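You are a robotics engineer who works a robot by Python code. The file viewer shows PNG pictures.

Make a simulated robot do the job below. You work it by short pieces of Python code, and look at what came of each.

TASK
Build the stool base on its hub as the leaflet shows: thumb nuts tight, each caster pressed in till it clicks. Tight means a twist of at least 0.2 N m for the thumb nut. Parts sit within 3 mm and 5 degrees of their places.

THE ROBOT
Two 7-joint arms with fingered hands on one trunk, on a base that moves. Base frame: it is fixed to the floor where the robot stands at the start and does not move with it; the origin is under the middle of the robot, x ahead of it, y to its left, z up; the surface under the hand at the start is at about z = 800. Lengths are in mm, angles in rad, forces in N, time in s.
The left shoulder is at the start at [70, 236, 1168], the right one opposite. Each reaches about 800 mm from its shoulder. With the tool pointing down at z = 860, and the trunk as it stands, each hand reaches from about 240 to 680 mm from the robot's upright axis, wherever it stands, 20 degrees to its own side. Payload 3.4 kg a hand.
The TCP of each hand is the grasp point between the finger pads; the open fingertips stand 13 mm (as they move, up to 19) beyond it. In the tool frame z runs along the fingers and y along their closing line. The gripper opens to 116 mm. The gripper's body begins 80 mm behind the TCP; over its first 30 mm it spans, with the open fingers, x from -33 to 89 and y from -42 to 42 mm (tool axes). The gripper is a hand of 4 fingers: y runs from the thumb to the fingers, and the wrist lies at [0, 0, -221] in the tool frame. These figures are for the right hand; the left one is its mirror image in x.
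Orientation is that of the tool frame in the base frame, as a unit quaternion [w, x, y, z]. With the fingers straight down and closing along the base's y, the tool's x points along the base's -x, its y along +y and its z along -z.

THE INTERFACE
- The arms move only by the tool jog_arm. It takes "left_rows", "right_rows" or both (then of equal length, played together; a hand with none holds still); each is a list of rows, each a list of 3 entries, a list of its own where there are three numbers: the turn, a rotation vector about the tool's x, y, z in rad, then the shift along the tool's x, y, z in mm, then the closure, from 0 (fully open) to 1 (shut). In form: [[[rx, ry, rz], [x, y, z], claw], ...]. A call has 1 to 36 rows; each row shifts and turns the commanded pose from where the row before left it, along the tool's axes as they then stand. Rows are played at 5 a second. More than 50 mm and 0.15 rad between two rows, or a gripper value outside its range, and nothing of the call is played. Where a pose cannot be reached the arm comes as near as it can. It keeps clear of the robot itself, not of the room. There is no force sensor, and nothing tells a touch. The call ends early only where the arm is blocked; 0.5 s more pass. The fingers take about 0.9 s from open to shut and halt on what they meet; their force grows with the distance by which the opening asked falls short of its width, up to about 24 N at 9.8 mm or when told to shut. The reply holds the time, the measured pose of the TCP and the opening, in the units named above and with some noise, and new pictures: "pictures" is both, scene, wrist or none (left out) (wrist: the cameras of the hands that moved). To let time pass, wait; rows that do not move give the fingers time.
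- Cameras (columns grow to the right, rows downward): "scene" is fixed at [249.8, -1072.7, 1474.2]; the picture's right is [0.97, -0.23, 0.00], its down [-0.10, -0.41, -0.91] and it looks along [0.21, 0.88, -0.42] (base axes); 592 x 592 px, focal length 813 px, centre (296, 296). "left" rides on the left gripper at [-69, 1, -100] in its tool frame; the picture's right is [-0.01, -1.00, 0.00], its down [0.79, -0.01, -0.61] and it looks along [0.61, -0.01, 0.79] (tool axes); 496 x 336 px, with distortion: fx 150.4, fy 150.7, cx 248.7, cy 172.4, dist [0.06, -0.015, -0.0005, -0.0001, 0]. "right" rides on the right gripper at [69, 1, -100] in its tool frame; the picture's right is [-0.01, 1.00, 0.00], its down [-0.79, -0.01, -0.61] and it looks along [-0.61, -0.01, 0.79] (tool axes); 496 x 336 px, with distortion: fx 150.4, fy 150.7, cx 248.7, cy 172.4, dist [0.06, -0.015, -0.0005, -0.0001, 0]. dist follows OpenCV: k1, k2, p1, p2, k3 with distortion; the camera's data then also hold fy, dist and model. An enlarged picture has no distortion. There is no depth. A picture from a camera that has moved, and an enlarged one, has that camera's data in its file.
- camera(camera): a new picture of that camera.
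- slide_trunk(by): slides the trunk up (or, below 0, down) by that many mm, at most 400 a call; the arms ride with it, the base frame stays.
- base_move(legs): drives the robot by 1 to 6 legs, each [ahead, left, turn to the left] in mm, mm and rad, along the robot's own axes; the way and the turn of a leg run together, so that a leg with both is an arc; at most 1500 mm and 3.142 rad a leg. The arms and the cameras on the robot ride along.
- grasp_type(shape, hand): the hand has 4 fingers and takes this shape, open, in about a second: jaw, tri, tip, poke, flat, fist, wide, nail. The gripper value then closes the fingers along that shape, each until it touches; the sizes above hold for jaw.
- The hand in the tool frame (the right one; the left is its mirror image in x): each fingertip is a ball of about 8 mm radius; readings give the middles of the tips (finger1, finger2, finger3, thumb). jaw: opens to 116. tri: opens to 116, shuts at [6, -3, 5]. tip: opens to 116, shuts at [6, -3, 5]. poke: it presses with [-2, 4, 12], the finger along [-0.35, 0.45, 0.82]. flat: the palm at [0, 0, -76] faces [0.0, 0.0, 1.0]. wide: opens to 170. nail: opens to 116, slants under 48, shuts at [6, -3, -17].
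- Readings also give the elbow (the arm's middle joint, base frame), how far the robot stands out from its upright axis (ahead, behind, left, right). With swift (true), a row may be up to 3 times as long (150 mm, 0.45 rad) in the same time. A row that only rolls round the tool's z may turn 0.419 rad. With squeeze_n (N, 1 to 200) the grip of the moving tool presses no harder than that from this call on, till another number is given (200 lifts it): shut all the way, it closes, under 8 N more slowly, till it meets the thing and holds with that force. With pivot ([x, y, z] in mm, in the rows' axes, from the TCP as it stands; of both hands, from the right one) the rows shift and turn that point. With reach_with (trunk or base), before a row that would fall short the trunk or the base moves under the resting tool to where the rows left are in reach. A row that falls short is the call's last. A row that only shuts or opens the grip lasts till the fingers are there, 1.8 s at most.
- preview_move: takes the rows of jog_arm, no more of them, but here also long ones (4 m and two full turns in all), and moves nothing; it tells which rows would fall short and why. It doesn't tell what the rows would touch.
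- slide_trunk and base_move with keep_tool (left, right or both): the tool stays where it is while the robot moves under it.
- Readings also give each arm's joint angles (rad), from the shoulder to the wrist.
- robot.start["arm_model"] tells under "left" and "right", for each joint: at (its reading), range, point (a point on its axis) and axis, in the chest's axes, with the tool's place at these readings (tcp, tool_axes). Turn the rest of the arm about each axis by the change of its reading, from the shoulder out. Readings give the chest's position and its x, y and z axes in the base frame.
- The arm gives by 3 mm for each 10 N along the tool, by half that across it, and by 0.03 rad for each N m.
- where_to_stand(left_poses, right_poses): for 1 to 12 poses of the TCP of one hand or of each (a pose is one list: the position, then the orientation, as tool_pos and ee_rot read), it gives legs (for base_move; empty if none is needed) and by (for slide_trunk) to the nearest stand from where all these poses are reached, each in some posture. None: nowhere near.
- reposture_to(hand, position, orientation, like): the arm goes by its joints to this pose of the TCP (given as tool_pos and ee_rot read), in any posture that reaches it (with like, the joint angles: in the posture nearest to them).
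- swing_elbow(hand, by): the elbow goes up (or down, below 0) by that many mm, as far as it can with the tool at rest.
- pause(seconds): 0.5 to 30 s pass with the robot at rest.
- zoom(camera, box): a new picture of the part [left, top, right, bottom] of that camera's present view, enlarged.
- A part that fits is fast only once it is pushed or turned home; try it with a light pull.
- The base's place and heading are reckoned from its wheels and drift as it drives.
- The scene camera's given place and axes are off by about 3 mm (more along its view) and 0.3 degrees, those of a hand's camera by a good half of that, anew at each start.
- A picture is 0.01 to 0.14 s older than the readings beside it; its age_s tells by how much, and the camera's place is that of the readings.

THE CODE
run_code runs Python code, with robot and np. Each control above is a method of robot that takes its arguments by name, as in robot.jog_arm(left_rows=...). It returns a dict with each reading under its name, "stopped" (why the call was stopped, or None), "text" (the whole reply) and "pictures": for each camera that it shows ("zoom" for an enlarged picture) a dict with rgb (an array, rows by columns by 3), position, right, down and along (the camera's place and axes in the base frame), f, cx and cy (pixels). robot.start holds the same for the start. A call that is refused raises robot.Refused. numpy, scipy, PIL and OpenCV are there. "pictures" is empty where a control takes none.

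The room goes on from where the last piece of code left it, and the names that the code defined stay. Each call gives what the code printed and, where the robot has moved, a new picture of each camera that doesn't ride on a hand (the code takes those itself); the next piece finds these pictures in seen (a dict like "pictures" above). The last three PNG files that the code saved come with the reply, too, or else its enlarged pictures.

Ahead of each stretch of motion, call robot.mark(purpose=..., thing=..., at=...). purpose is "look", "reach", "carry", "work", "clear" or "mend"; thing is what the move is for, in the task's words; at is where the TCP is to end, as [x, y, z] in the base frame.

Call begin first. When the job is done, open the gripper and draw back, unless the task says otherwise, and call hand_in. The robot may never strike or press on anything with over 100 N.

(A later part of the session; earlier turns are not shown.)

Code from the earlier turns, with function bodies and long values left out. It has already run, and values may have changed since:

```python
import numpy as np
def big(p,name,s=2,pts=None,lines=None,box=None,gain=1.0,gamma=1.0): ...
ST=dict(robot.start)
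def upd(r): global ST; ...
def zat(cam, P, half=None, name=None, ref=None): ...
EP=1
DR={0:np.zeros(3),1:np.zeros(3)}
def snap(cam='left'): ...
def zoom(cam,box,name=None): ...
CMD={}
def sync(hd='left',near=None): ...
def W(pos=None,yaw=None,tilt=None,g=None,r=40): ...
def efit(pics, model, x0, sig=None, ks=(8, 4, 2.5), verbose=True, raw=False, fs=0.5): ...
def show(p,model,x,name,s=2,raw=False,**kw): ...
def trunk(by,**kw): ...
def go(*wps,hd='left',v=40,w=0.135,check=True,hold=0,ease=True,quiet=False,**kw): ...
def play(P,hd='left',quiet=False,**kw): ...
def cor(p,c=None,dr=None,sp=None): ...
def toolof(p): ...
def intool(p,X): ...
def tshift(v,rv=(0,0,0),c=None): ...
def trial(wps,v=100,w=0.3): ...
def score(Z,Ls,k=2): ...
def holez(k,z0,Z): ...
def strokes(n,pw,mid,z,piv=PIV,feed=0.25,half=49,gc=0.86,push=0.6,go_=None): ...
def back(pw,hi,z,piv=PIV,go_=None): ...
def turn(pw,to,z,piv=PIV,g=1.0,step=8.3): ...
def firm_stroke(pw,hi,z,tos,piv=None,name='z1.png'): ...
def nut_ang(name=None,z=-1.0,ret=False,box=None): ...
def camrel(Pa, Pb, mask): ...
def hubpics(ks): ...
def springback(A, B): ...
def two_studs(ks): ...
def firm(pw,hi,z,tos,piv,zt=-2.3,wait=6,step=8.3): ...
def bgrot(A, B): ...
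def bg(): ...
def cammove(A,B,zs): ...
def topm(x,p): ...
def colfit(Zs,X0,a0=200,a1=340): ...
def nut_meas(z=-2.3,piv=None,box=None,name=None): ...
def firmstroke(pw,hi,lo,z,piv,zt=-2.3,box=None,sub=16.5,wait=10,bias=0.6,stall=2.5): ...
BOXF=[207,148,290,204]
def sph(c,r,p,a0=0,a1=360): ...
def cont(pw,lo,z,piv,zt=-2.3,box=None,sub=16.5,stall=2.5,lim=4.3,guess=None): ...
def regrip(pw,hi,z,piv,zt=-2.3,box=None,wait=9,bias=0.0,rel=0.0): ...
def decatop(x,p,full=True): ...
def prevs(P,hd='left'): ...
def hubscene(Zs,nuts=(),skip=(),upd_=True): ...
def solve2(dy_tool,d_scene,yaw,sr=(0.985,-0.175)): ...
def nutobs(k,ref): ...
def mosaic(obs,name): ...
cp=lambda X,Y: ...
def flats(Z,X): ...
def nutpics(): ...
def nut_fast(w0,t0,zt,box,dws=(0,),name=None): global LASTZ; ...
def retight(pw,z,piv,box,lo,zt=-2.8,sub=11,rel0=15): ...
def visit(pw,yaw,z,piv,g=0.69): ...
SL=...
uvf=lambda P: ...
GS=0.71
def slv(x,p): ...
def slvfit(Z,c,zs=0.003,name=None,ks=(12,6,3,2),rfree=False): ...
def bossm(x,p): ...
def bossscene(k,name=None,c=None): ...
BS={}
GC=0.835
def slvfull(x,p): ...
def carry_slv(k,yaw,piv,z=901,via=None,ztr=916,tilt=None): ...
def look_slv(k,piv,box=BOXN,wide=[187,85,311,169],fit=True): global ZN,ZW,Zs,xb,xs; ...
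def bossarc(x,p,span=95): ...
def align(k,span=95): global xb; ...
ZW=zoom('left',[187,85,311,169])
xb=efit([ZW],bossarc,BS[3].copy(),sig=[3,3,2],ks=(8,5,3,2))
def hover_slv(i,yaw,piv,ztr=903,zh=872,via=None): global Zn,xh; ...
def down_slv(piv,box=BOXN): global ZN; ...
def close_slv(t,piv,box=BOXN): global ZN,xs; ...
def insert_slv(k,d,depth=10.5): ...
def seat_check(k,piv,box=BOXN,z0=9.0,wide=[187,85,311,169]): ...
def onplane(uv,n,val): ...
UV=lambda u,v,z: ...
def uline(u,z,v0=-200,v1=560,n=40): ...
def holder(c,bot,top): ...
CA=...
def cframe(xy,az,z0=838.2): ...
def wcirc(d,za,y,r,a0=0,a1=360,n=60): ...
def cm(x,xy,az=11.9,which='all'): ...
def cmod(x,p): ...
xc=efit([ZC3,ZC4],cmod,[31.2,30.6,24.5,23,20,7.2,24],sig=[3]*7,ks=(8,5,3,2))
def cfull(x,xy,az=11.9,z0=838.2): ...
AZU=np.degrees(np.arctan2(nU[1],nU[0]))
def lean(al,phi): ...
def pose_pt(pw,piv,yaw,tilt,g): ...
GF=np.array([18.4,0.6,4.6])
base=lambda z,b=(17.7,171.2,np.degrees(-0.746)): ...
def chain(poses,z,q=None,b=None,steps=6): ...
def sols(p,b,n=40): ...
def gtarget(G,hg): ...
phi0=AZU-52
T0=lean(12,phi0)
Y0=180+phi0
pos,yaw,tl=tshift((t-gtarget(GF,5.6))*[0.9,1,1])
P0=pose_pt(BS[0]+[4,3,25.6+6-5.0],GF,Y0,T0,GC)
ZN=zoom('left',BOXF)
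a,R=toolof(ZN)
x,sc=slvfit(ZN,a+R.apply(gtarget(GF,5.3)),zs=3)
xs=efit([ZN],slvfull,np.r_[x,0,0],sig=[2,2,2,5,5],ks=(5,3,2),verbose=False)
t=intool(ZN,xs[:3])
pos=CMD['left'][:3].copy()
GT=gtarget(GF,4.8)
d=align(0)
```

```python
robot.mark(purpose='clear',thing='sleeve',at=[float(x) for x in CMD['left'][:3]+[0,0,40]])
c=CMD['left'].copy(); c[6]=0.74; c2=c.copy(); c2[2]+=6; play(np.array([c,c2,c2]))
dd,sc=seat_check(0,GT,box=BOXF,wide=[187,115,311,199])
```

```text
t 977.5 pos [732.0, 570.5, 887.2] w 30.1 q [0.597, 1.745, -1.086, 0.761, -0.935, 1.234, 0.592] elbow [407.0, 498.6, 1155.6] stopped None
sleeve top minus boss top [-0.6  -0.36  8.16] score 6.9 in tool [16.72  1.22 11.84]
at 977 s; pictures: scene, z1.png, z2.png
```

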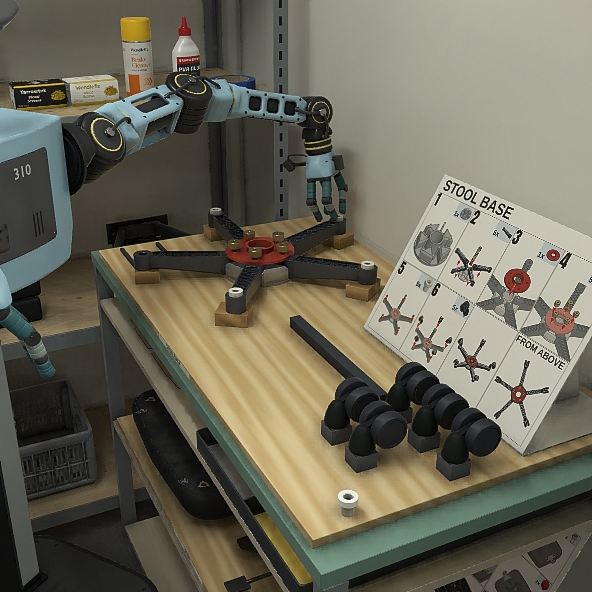

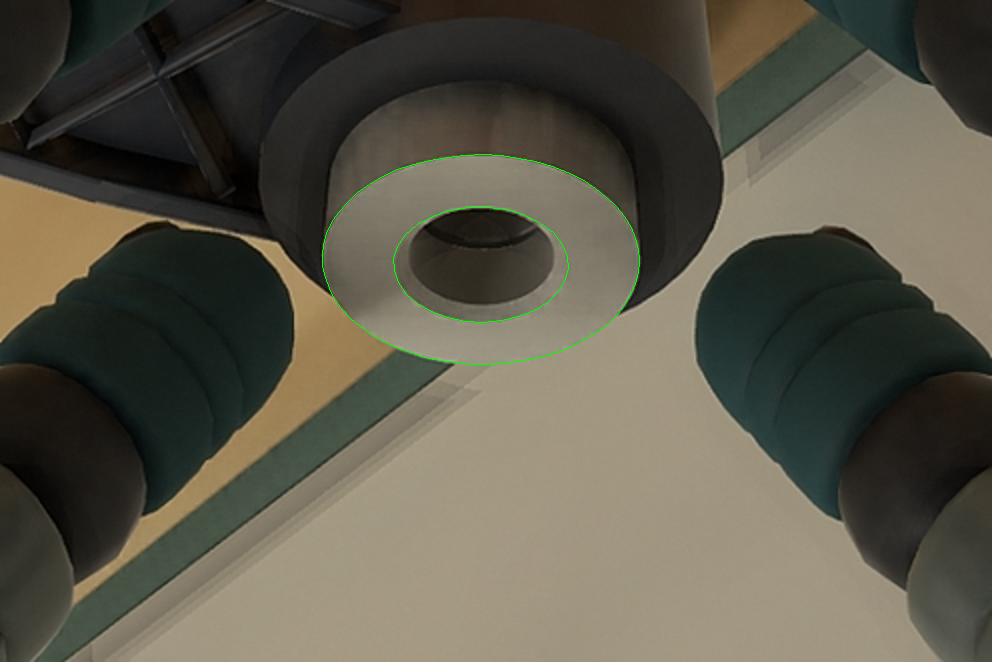

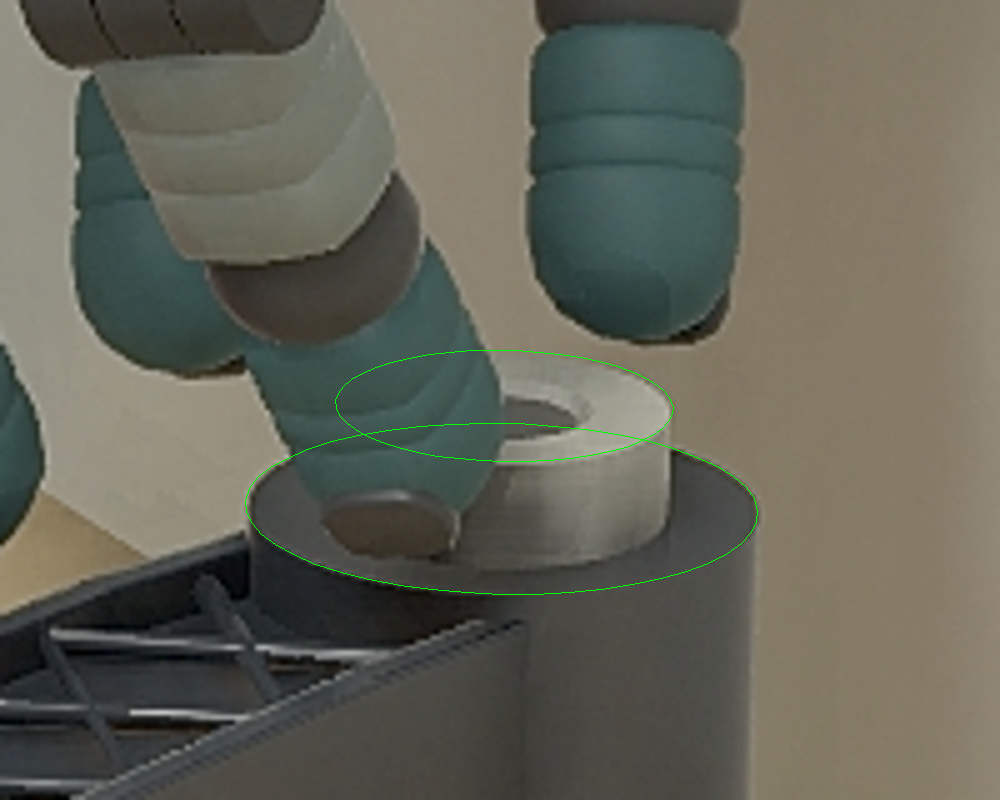

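```python
dW=-151*np.array([-np.sin(np.radians(11.9)),np.cos(np.radians(11.9))]); hd_=-0.746
leg=[float(dW@[np.cos(hd_),np.sin(hd_)]),float(dW@[-np.sin(hd_),np.cos(hd_)]),0.0]; print(dW,leg)
B2_=lambda z:base(z,(17.7+dW[0],171.2+dW[1],np.degrees(hd_)))
def best(p,b,n=14):
    s=sols(p,b,n)
    if len(s)==0: return None
    s=s[(s[:,1]<1.75)&(s[:,2]<0.3)] if np.any((s[:,1]<1.75)&(s[:,2]<0.3)) else s
    return s[np.argsort(-s[:,7])][:3]
AZ={k:31.23+72*k for k in range(5)}
def dv(a): return np.array([np.cos(np.radians(a)),np.sin(np.radians(a)),0])
def pose_e(xy,az,z0,yaw): return np.r_[np.r_[xy,z0+33+4.6]+31.5*dv(az),yaw,0,0,0.5]
GN=np.array([-19.2,1.0,4.6])
def pose_b(xy,az,z0,gam=28): return pose_pt(np.r_[xy,z0+15],GN,az+180,lean(gam,az),0.5)
for nm,p in (('s4',pose_pt(SL[4]-[0,0,5],GN,100,(0,0),GS)),('D',pose_e(CA['D'],11.9,838.2,101.9)),('E',pose_b(CA['E'],11.9,838.2)),('B0',pose_b(BS[0][:2],AZ[0],878.6)),('B1',pose_b(BS[1][:2],AZ[1],878.6)),('B2',pose_e(BS[2][:2],AZ[2],878.6+25,AZ[2]-90)),('B3',pose_e(BS[3][:2],AZ[3],878.6+25,AZ[3]-90)),('B4',pose_e(BS[4][:2],AZ[4],878.6,AZ[4]+90))):
    print(nm); print(best(p,B2_(1255)))
```

```text
[  31.14 -147.75] [123.1493776204059, -87.37980768865692, 0.0]
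s4
[[   1.2    -0.2    -1.54    0.31    1.36   -1.26   -1.69    0.21  355.34 -160.01 1161.22]
 [   1.2    -0.2    -1.54    0.31    1.36   -1.26   -1.69    0.21  355.32 -159.98 1161.12]
 [   1.2    -0.2    -1.57    0.3    -1.76    1.25    1.45    0.2   354.08 -160.54 1161.69]]
D
[[   1.33    0.38   -1.71    0.68   -1.53    1.26    1.26    0.64  491.03  -81.31 1190.08]
 [   1.2     0.38   -1.34    0.68   -1.86    1.36    1.25    0.64  486.51  -76.34 1167.26]
 [   1.2     0.37   -1.33    0.68   -1.87    1.37    1.24    0.64  486.2   -76.25 1166.4 ]]
E
[[   1.22    0.06   -1.6     0.51    0.92   -1.22    0.04    0.46  418.81 -132.58 1161.71]
 [   1.19    0.05   -1.46    0.51    0.79   -1.25    0.02    0.46  417.39 -130.91 1155.95]
 [   1.07    0.01   -1.      0.51    0.36   -1.31   -0.08    0.41  406.81 -127.93 1137.61]]
B0
[[   0.46    1.59   -1.67    0.59   -0.36    0.55    1.47    0.56  515.95  236.02 1233.7 ]
 [   0.32    1.59   -1.54    0.59   -0.35    0.55    1.47    0.56  516.2   235.65 1233.86]
 [   0.15    1.59   -1.39    0.59   -0.33    0.55    1.46    0.56  516.5   235.21 1234.05]]
B1
[[   1.99    1.33    1.91    1.11    0.81    0.51    2.06    0.65  532.27  208.35 1263.39]
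 [  -0.53    0.62    1.62    1.11    0.1    -1.47   -0.56    0.54  375.79  278.16 1078.41]
 [   1.75    1.3     2.05    1.11   -2.17   -0.56   -1.16    0.52  536.59  199.2  1251.69]]
B2
[[   1.75    1.13    1.77    2.17    1.71    1.23   -2.65    0.35  550.69  158.1  1266.84]
 [   1.6     1.11    1.87    2.17    1.74    1.29   -2.64    0.35  552.26  152.61 1250.91]
 [   1.46    1.09    1.97    2.17    1.78    1.35   -2.62    0.35  552.68  147.01 1233.54]]
B3
None
B4
[[   1.29    1.55   -1.69    1.17   -1.41    1.2    -0.38    0.81  528.6   215.3  1243.15]
 [   0.42    1.54   -0.8     1.17   -1.44    1.22   -0.37    0.79  527.47  216.89 1238.33]
 [  -0.64    1.73    0.02    1.17   -1.16    1.06   -0.42    0.51  536.08  198.75 1274.97]]
at 977 s; pictures: none, as the robot has not moved
```

```python
Y4=116.
H4=pose_pt(np.r_[SL[4][:2],900],GF,Y4,(0,0),GS); print(H4)
robot.mark(purpose='reach',thing='sleeve',at=[float(H4[0]),float(H4[1]),840.0])
r=trunk(172)
tgt=np.r_[H4[:2]-dW,945]
print(trial([W(tgt,yaw=Y4,tilt=(0,0),g=GS)]))
print(ST['chest position'],CMD['left'])
Zs=zoom('scene',[208,205,308,305]); big(Zs,'z1.png',2)
```

```text
[ 480.87 -306.    904.6   116.      0.      0.      0.71]
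t 980.0 pos [732.3, 570.4, 1057.4] w 30.1 q [0.574, 1.754, -1.066, 0.763, -0.927, 1.239, 0.59] elbow [411.0, 499.8, 1327.9] stopped None
(8, 'every row is in reach')
[17.2, 171.3, 1297.2] [ 735.94  572.35 1059.44  141.1    -7.54   -9.34    0.74]
at 980 s; pictures: scene, z1.png
```

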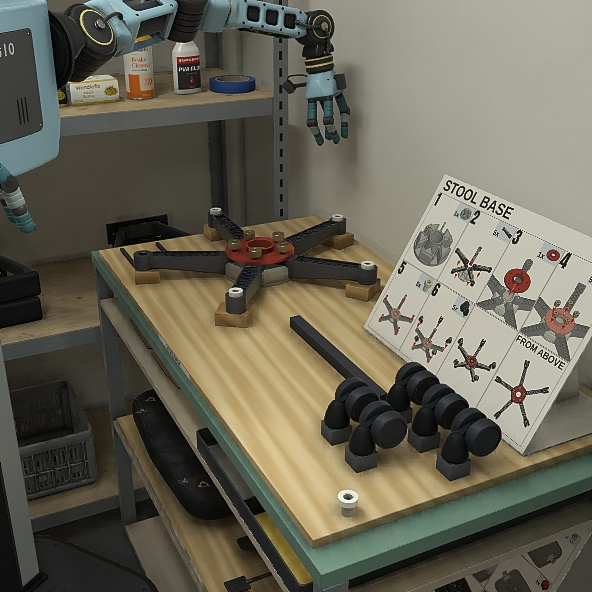

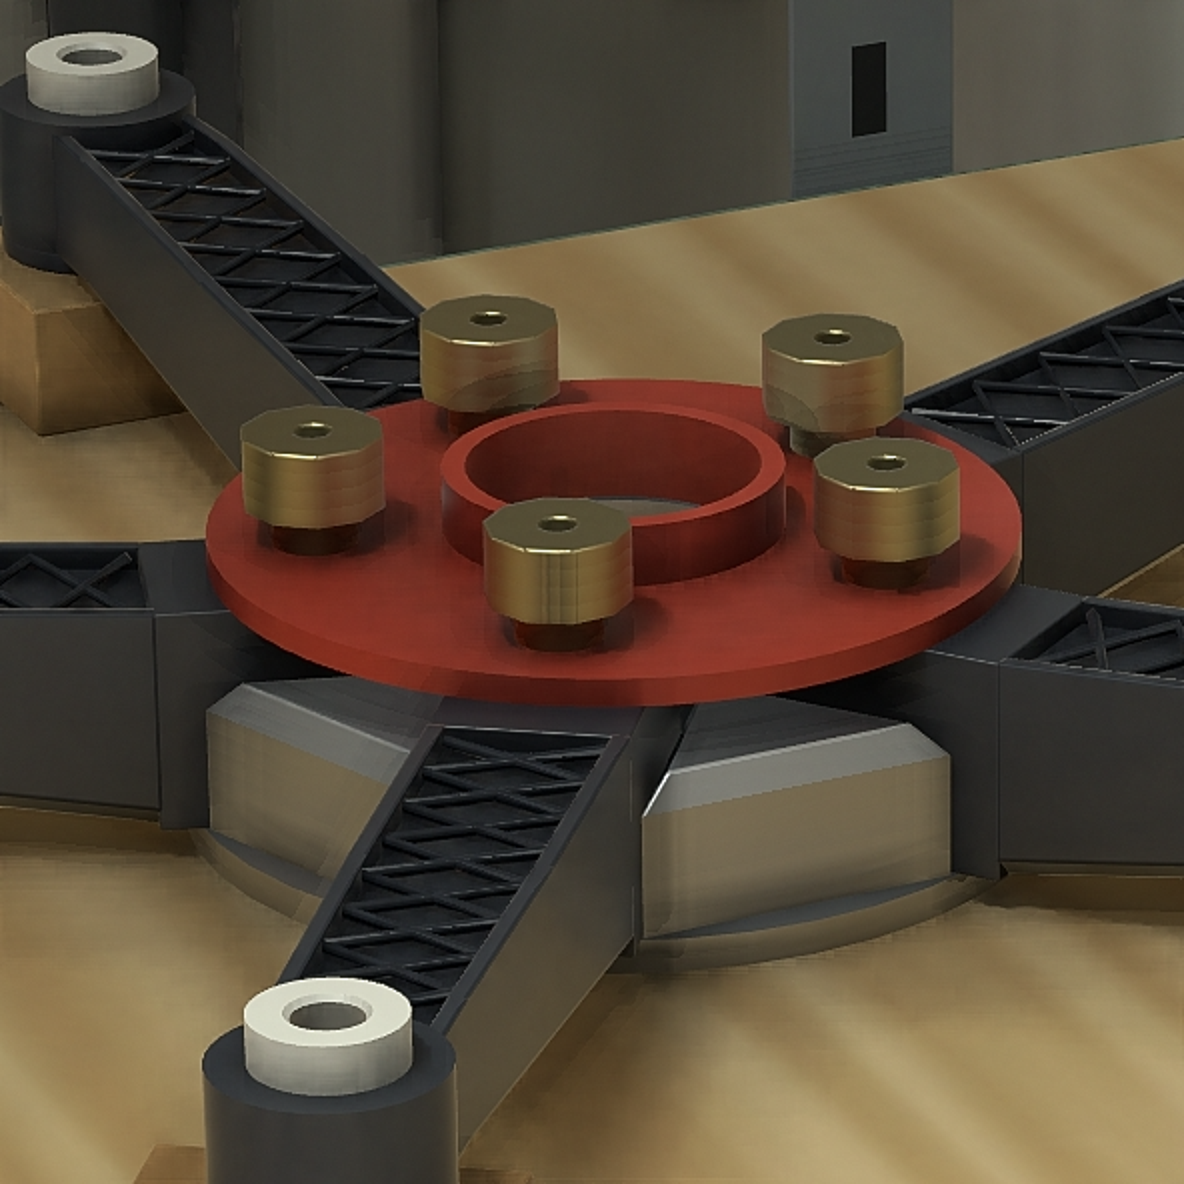

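```python
ZHUB0=Zs
go(W(tgt,yaw=Y4,tilt=(0,0),g=GS),v=45)
c_before=CMD['left'].copy(); od0=np.array(ST['robot x, y, heading'])
r=upd(robot.base_move(legs=[leg])); print(r['text'])
print(DR,EP)
```

```text
t 985.3 pos [447.1, -160.1, 943.9] w 32.2 q [0.965, 0.119, -0.991, 1.107, -2.328, 1.667, 1.965] elbow [405.5, 144.3, 1155.3] stopped None
t: 987.4
left_tool_pos: [476.5, -308.7, 944.4]
left_ee_rot: [0.0, 0.848, -0.529, 0.0]
left_grip_width: 32.2
left_shape: tip
left_fingertips: [[-18.7, 23.8, 4.7], [19.3, 24.9, 4.9], [19.7, -24.4, 4.9], [-19.1, -24.2, 4.4]]
left_joint angles: [0.965, 0.119, -0.991, 1.105, -2.328, 1.667, 1.963]
left_elbow: [433.2, -3.6, 1154.9]
right_tool_pos: [118.8, -399.9, 1195.4]
right_ee_rot: [0.001, 0.572, 0.82, 0.0]
right_grip_width: 115.8
right_shape: jaw
right_fingertips: [[18.8, 65.8, 4.7], [-19.4, 66.7, 5.3], [-18.7, -65.9, 4.5], [18.8, -66.4, 6.1]]
right_joint angles: [1.831, 1.316, -1.407, 2.29, 1.899, -1.833, -0.073]
right_elbow: [-167.8, -450.6, 1328.9]
trunk travel left (down, up): [-807.0, 133.0]
robot x, y, heading: [43.4, 18.8, -0.739]
stands out: [591.0, 263.0, 321.0, 560.0]
chest position: [47.1, 19.9, 1299.5]
chest axes: [[0.7354, -0.6777, -0.002], [0.6777, 0.7354, 0.0006], [0.001, -0.0018, 1.0]]
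{0: array([ -3.38,   1.9 , -17.56]), 1: array([0., 0., 0.])} 1
at 987 s; pictures: scene
```

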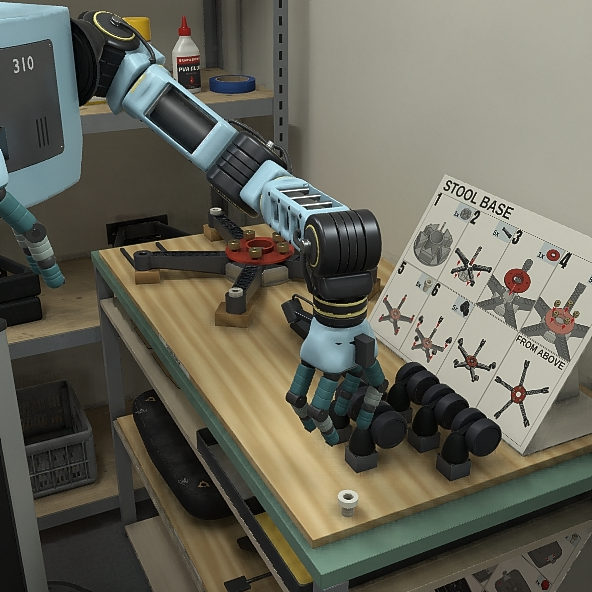

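```python
EP=2; DR[2]=np.zeros(3); print(sync('left'), c_before+np.r_[dW,0,0,0,0,0]); print(sync('right'))
L=snap('left'); L42=L
hl=lambda xy:[cframe(xy,11.9)(np.array([[-15.7,-15.7,z],[15.7,-15.7,z],[15.7,15.7,z],[-15.7,15.7,z],[-15.7,-15.7,z]])) for z in (0,-23.4)]
big(cor(L),'z1.png',2,pts=[SL[4]],lines=sum([hl(CA[k])+cfull(xc,CA[k])[:4] for k in 'ABE'],[]))
Zn=zat('left',SL[4][None],ref=L); xh,sc=slvfit(Zn,SL[4],name='z2.png',ks=(20,12,6,3,2)); print(xh-SL[4],sc,intool(Zn,xh))
```

```text
[ 475.95 -309.71  944.22  116.07   -0.06   -0.01    0.71] [ 480.87 -306.    945.    116.      0.      0.      0.71]
[ 119.65 -399.64 1195.59  -69.82   -0.06   -0.12    0.  ]
[-0.69 -2.07  0.  ] 9.087102890014648 [ 18.34  -5.2  106.54]
at 987 s; pictures: scene, z1.png, z2.png
```

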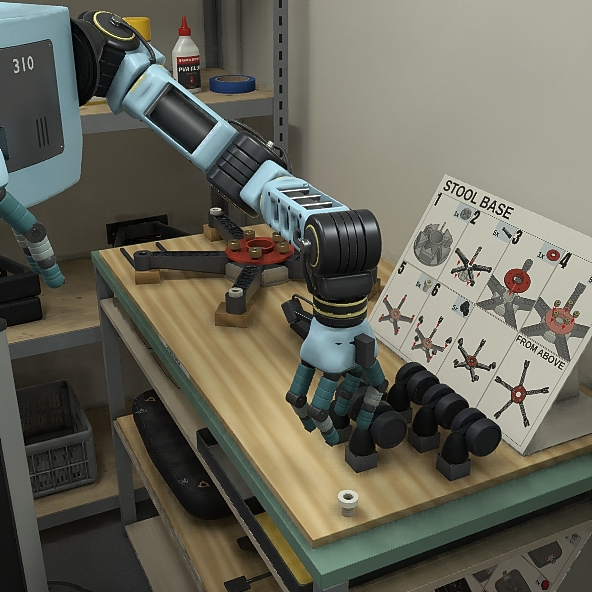

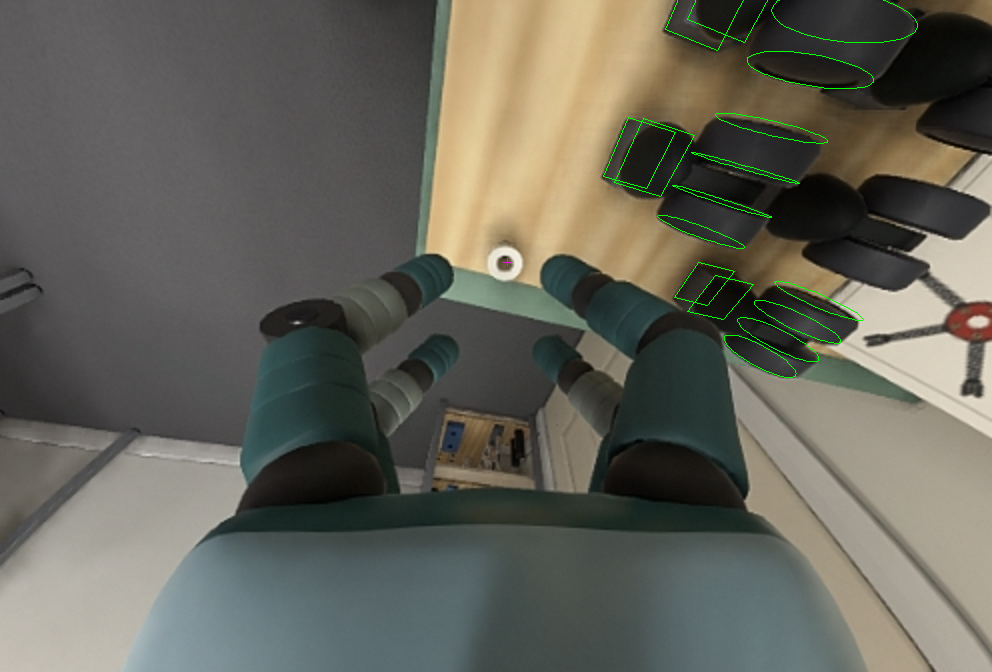

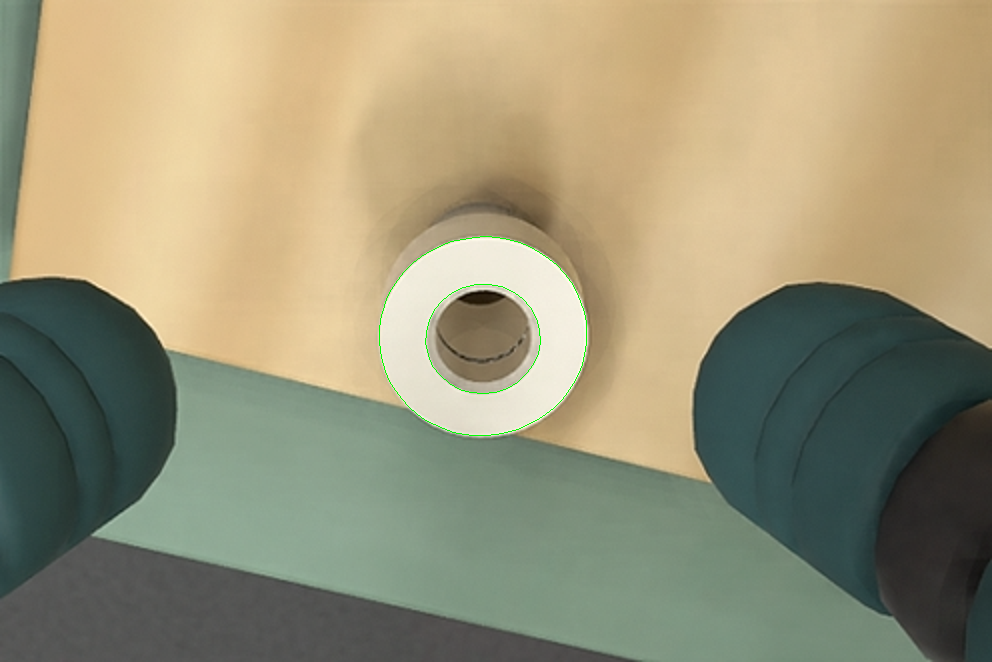

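```python
ZB=zoom('left',[295,45,425,133]); big(cor(ZB),'z1.png',2,gamma=0.5,lines=cfull(xc,CA['B'])[:4])
big(cor(ZB),'z2.png',2,gamma=0.45)
ZD=zoom('left',[372,70,496,154]); big(cor(ZD),'z3.png',2,gamma=0.45,lines=cfull(xc,CA['D'])[:4])
```

```text
at 987 s; pictures: z1.png, z2.png, z3.png
```

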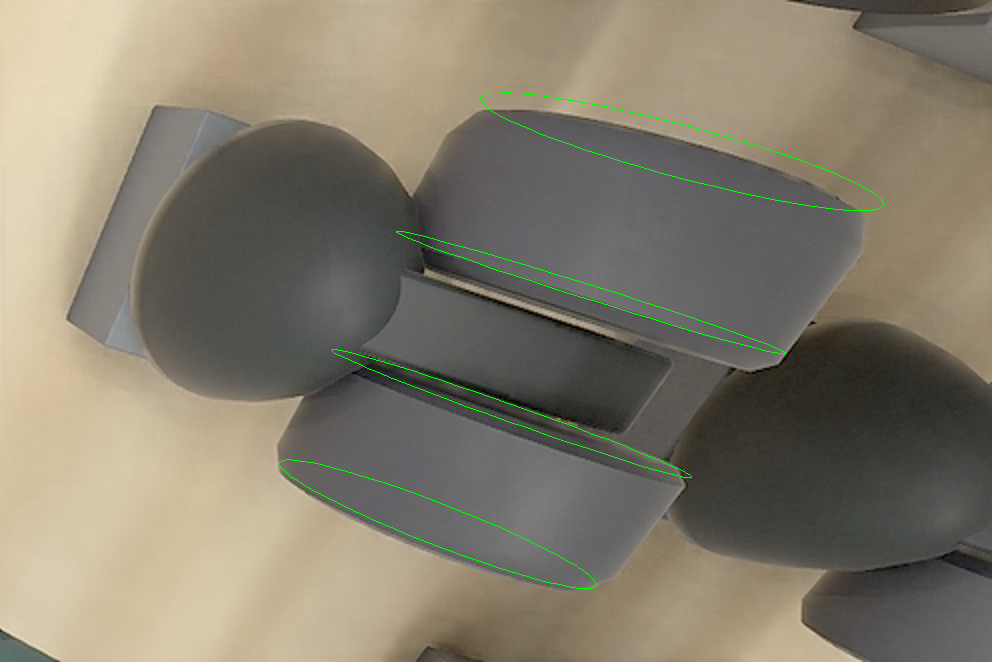

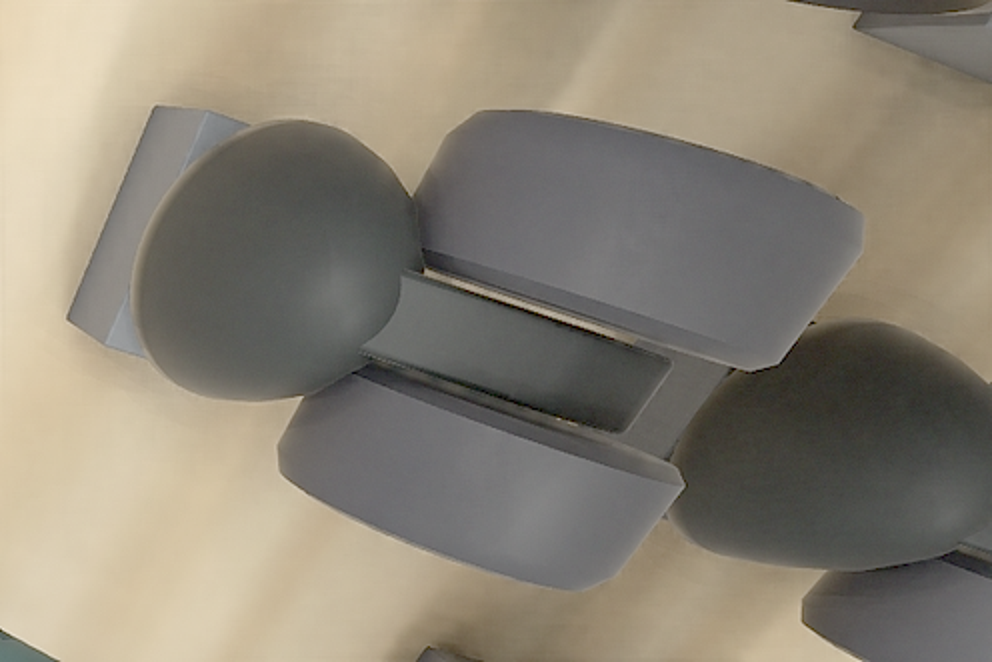

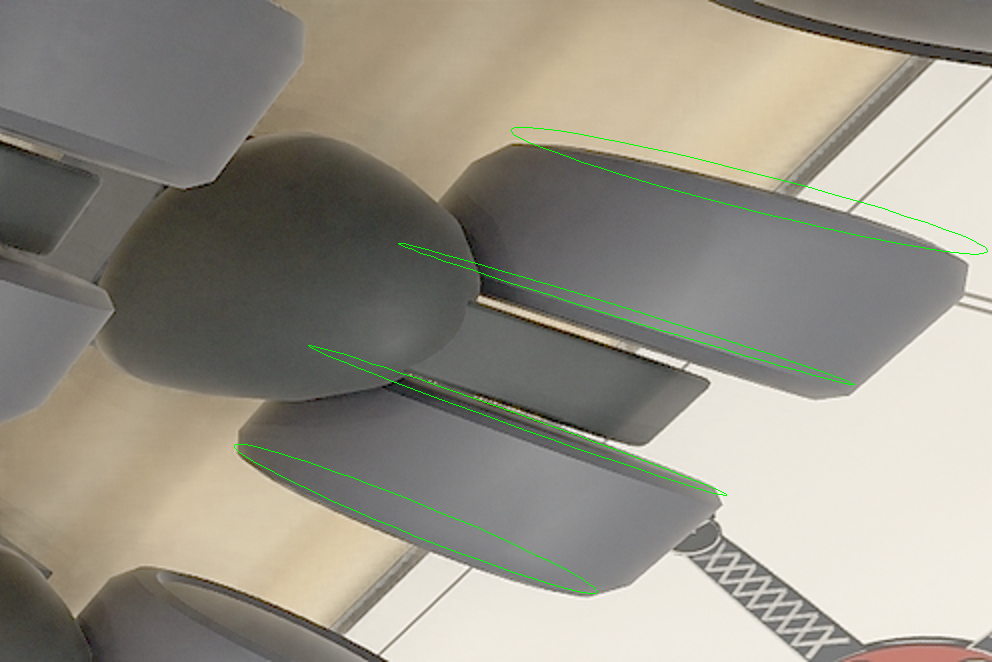

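```python
t=intool(Zn,xh); pos,yaw,tl=tshift(t-gtarget(GF,5.5))
robot.mark(purpose='reach',thing='sleeve',at=[float(x) for x in pos])
go(W(pos+[0,0,27]),v=30,hold=1)
L=snap('left'); Zn=zat('left',SL[4][None],ref=L); x,sc=slvfit(Zn,xh,zs=3); xs=efit([Zn],slvfull,np.r_[x,0,0],sig=[2,2,2,0.3,0.3],ks=(5,3,2),verbose=False); t=intool(Zn,xs[:3]); print(xs,sc,t)
assert sc>4 and abs(t[1])<6 and abs(t[0]-18.4)<6 and 20<t[2]<34
pos,yaw,tl=tshift(t-gtarget(GF,4.8))
go(W([pos[0],pos[1],pos[2]+15],r=5),W(pos),v=15,hold=1)
ZN=zoom('left',BOXF); a,R=toolof(ZN); x,sc=slvfit(ZN,a+R.apply(gtarget(GF,4.8)),zs=3)
xs=efit([ZN],slvfull,np.r_[x,0,0],sig=[2,2,2,1,1],ks=(5,3,2),verbose=False); show(ZN,slvfull,xs,'z1.png'); t=intool(ZN,xs[:3]); print(xs,sc,t,gtarget(GF,5.5))
```

```text
t 988.9 pos [480.3, -307.2, 864.1] w 32.2 q [0.906, 0.056, -1.045, 0.871, -2.361, 1.45, 1.88] elbow [416.2, -11.2, 1141.5] stopped None
[ 488.72 -324.83  839.57   -0.22   -0.03] 8.840338706970215 [18.38 -0.11 24.5 ]
t 990.3 pos [482.3, -307.8, 839.0] w 32.2 q [0.902, 0.009, -1.058, 0.744, -2.367, 1.37, 1.836] elbow [406.9, -17.2, 1141.6] stopped None
[ 488.76 -324.25  839.95   -0.29   -0.03] 8.679020881652832 [17.54  1.31 -0.39] [18.41  0.6  -0.9 ]
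at 990 s; pictures: scene, z1.png
```

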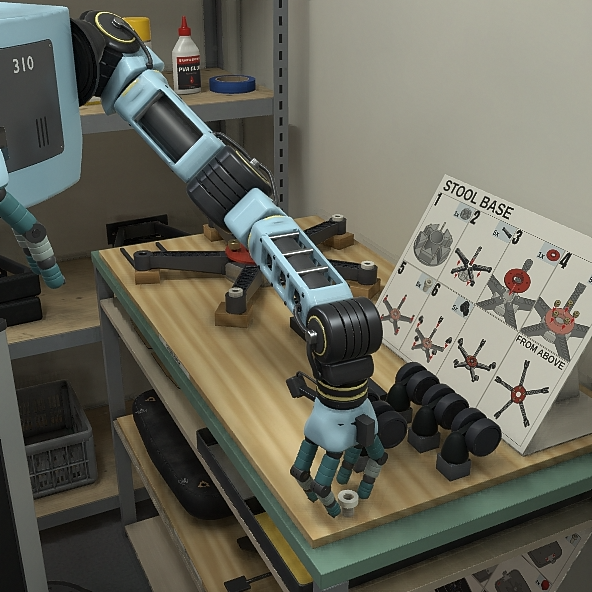

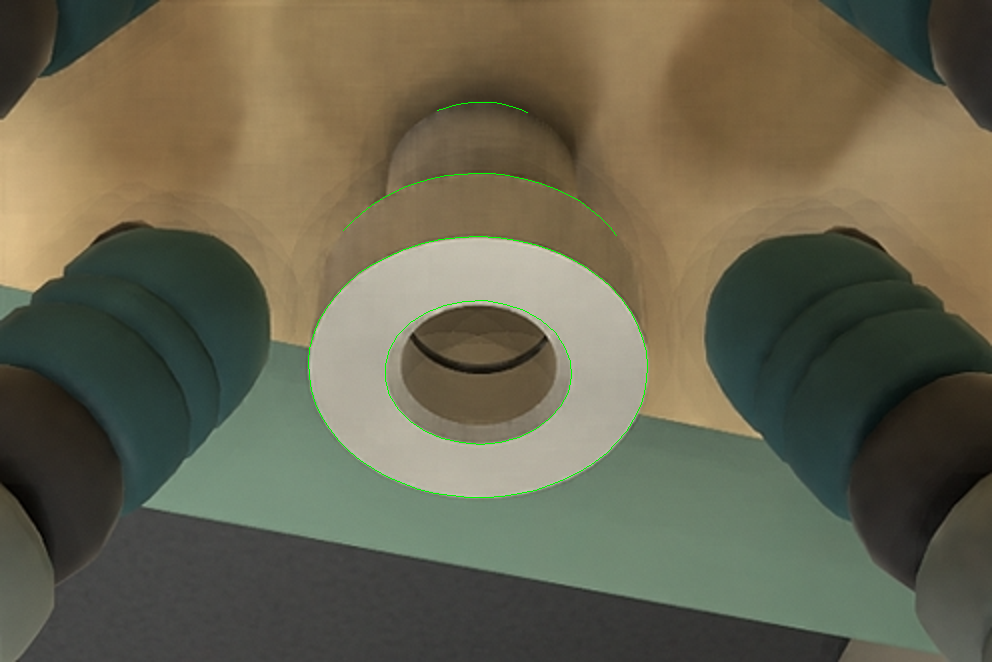

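```python
pos,yaw,tl=tshift(t-gtarget(GF,6.0))
Y2=172.
P2=pose_pt(BS[2]+[0,0,25.6+6-5.0],GF,Y2,(0,0),GC)
def path2(pos): return [W(pos+[0,0,95],r=45),W(UV(520,-140,940),r=140),W(UV(540,230,930),r=140),W(np.r_[P2[:2],922],yaw=Y2,tilt=(0,0),r=12),W(P2[:3])]
wps=path2(pos); wps[1]['yaw']=125; wps[2]['yaw']=155
print(trial(wps,v=45,w=0.14))
play(np.array([np.r_[pos,yaw,tl,GS],np.r_[pos,yaw,tl,GC]]))
ZN=zoom('left',BOXF); a,R=toolof(ZN); x,sc=slvfit(ZN,a+R.apply(gtarget(GF,6)),zs=3)
xs=efit([ZN],slvfull,np.r_[x,0,0],sig=[2,2,2,5,5],ks=(5,3,2),verbose=False); show(ZN,slvfull,xs,'z1.png'); t=intool(ZN,xs[:3]); print(xs,t,ST['left_fingertips'])
```

```text
(22, 'every row is in reach')
t 991.7 pos [480.4, -306.9, 838.8] w 20.6 q [0.899, 0.012, -1.059, 0.752, -2.368, 1.37, 1.841] elbow [404.6, -20.5, 1142.2] stopped None
[ 487.5  -325.2   841.32   -0.14   -0.2 ] [18.26  0.8  -1.32] [[-19.2, 16.6, 4.5], [19.2, 18.9, 5.3], [19.1, -19.2, 4.5], [-19.3, -17.5, 3.6]]
at 992 s; pictures: scene, z1.png
```

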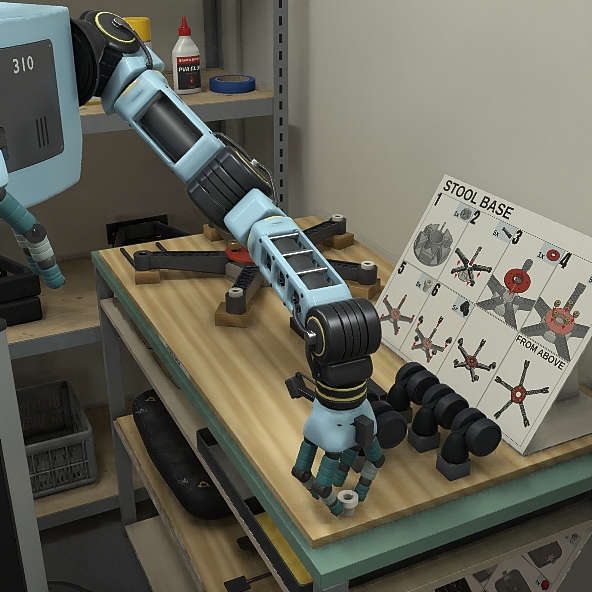

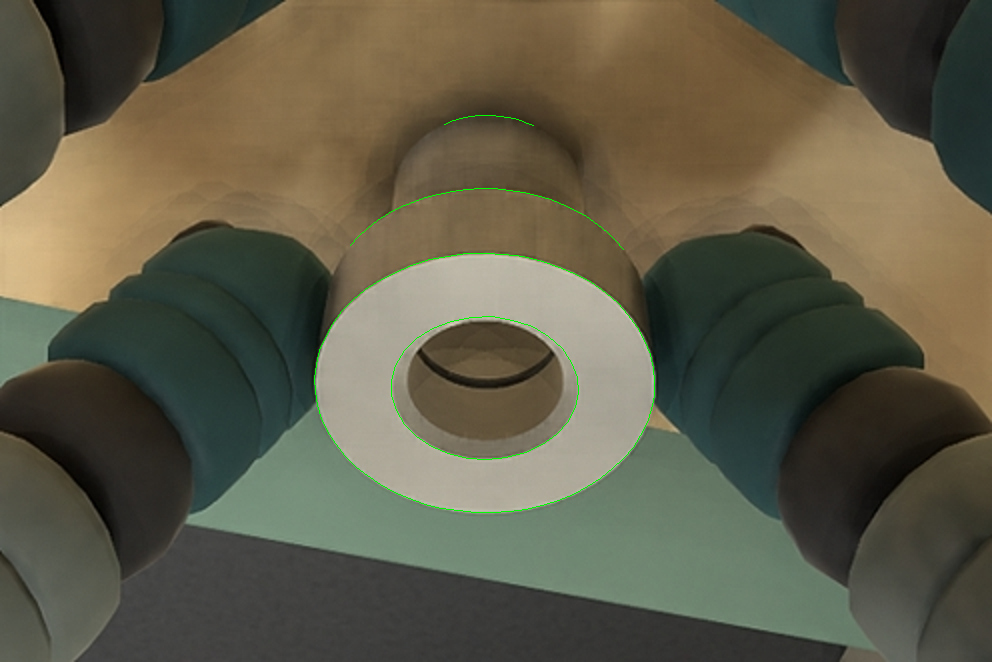

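```python
robot.mark(purpose='carry',thing='sleeve',at=[float(P2[0]),float(P2[1]),886.0])
wps=path2(CMD['left'][:3].copy()); wps[1]['yaw']=125; wps[2]['yaw']=155
go(*wps,v=44,hold=1)
GT=gtarget(GF,5)
look_slv(2,GT,box=BOXF,wide=[187,115,311,199]); d=align(2); big(cor(ZW),'z1.png',2,gamma=0.6,lines=slvfull(xs,ZW)+bossarc(xb,ZW))
```

```text
t 998.1 pos [290.5, 458.7, 901.5] w 20.2 q [0.862, 2.505, -2.51, 2.009, -0.862, 0.185, 0.745] elbow [248.8, 394.8, 1418.9] stopped None
sleeve [307.59 453.7  904.65  -0.61  -0.14] [18.39  0.13 -1.15] score 8.2
boss [ 0.31 -2.96  0.45] score 6.6 bottom minus boss [-1.54  0.33  8.  ]
at 998 s; pictures: scene, z2.png, z1.png
```

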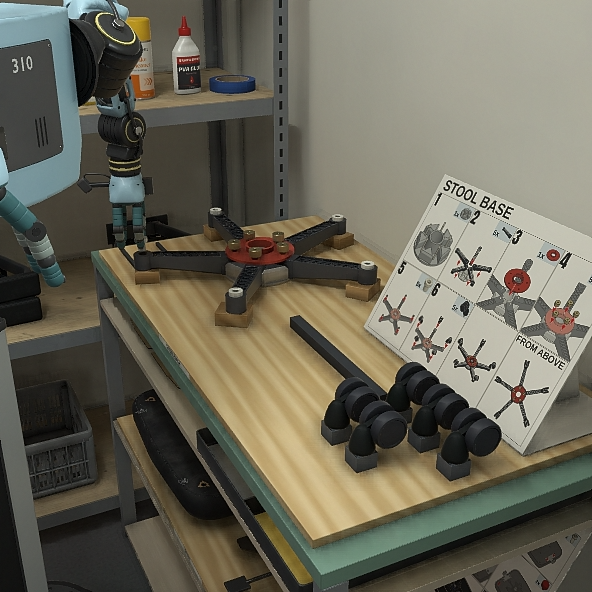

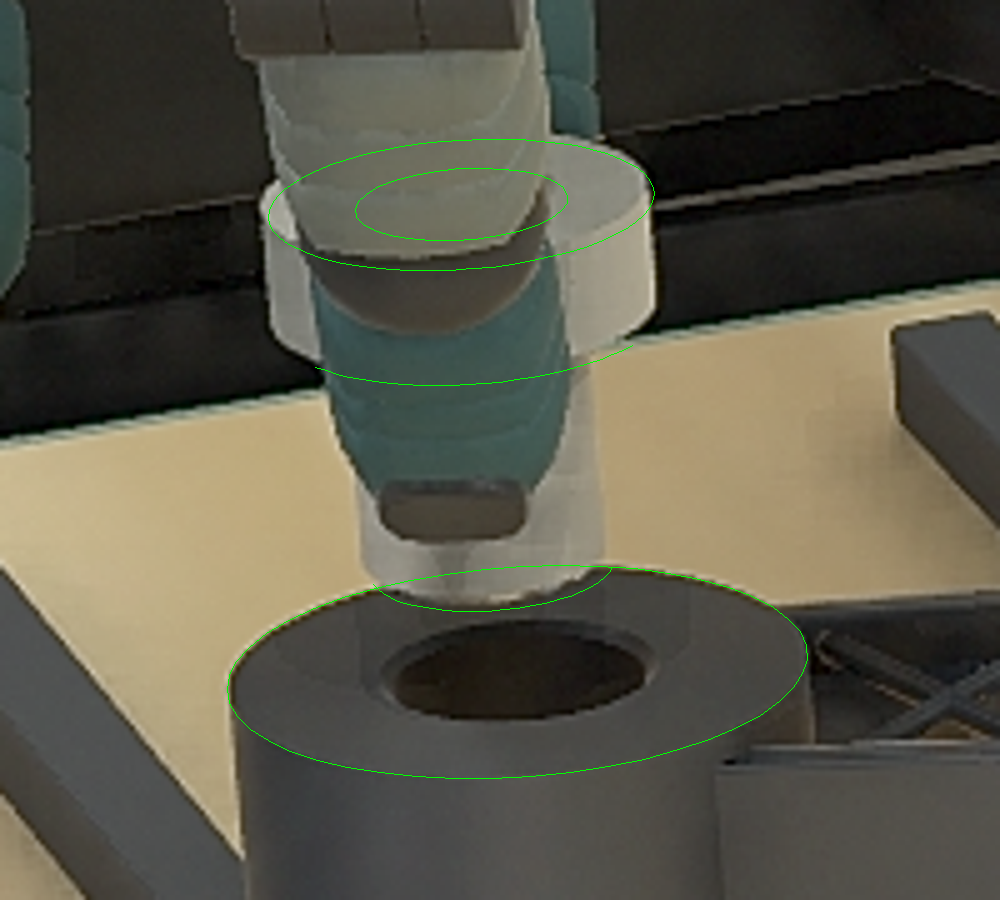

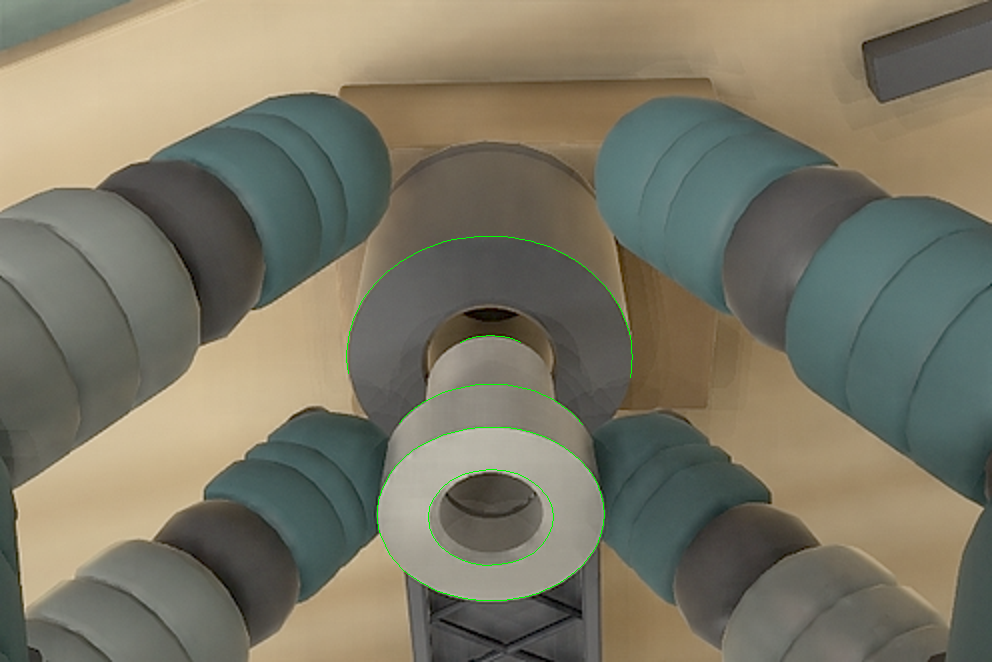

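```python
d=np.array([-1.8,0.3,8.0]); c=CMD['left']
print(trial([W(c[:3]+[1.8,-0.3,-18])],v=6))
insert_slv(2,d,depth=9.5)
dd,sc=seat_check(2,GT,box=BOXF,wide=[187,115,311,199])
```

```text
(4, 'every row is in reach')
t 999.8 pos [293.4, 458.0, 884.1] w 20.5 q [0.909, 2.447, -2.553, 1.969, -0.853, 0.152, 0.757] elbow [258.4, 402.2, 1405.5] stopped None
sleeve top minus boss top [ 1.5  -0.08 15.48] score 7.0 in tool [19.55  0.49 -0.07]
at 1000 s; pictures: scene, z1.png, z2.png
```

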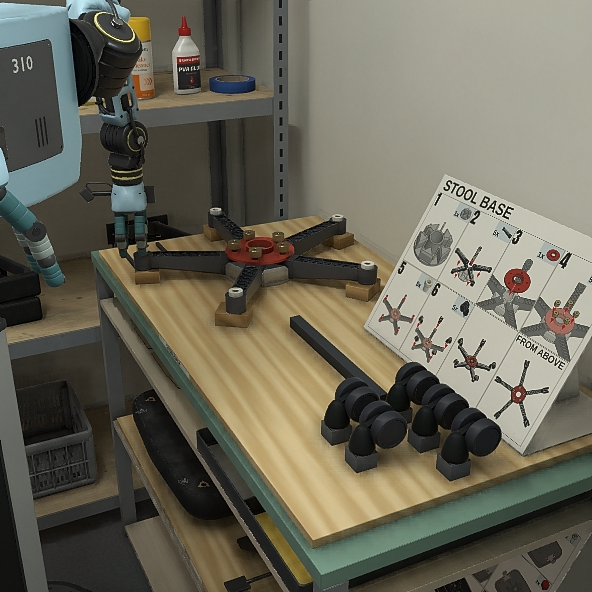

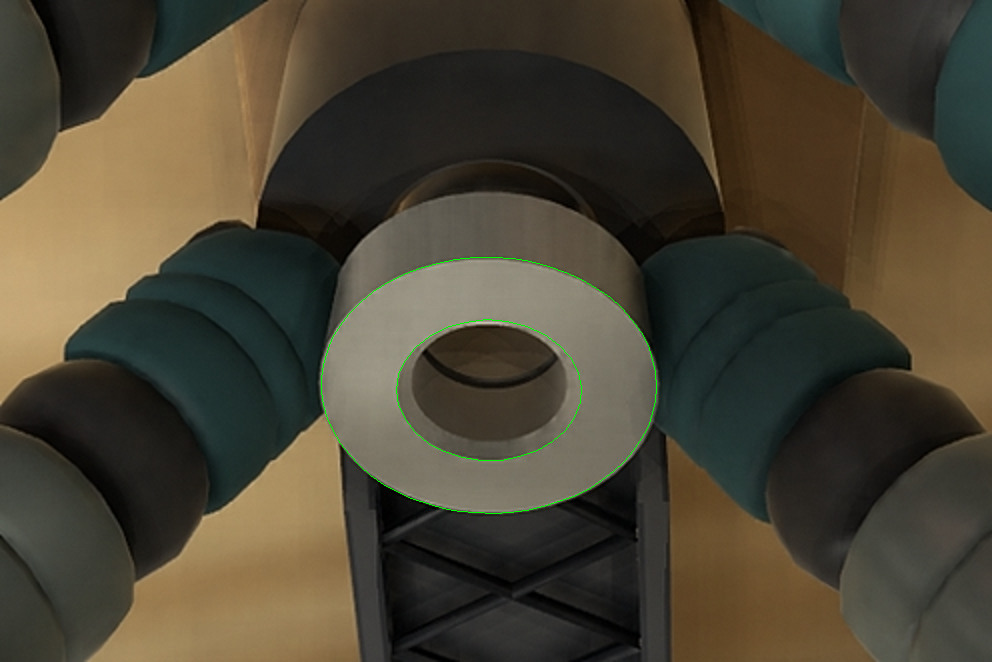

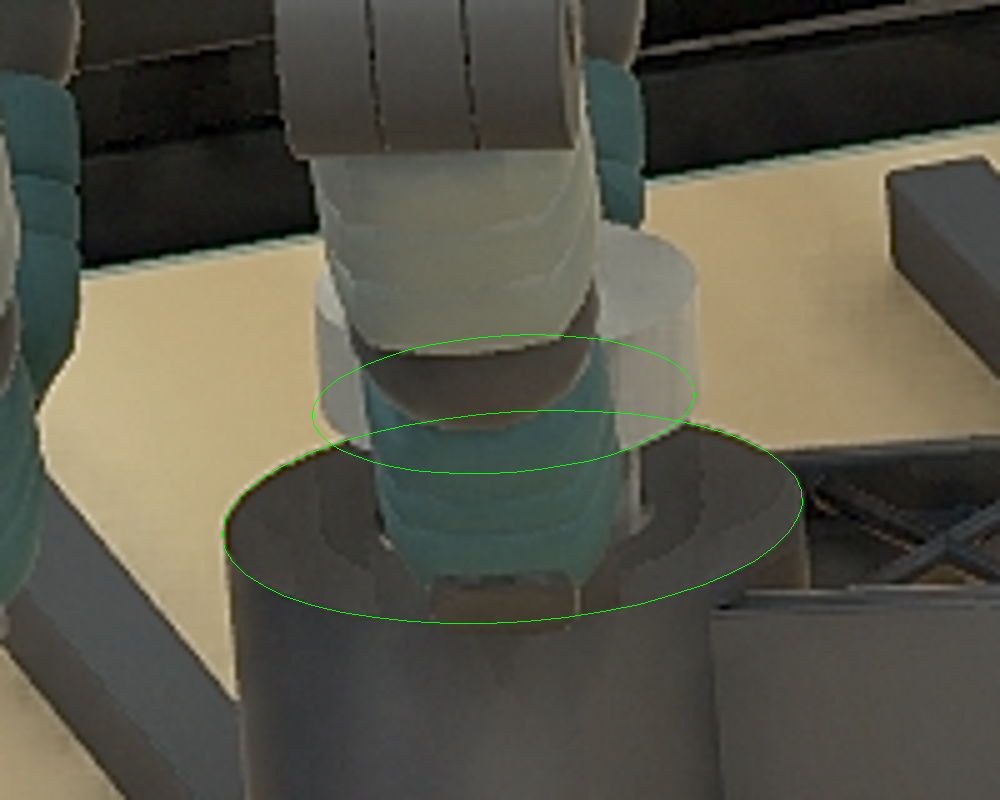

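```python
robot.mark(purpose='clear',thing='sleeve',at=[float(x) for x in CMD['left'][:3]+[0,0,40]])
c=CMD['left'].copy(); c[6]=0.74; play(np.array([c,c]))
dd,sc=seat_check(2,GT,box=BOXF,wide=[187,115,311,199])
```

```text
t 1000.9 pos [293.4, 458.1, 884.1] w 30.0 q [0.908, 2.447, -2.552, 1.969, -0.853, 0.152, 0.757] elbow [258.4, 402.2, 1405.5] stopped None
sleeve top minus boss top [-0.31  0.04  8.59] score 8.1 in tool [17.83  0.7   7.  ]
at 1001 s; pictures: scene, z1.png, z2.png
```

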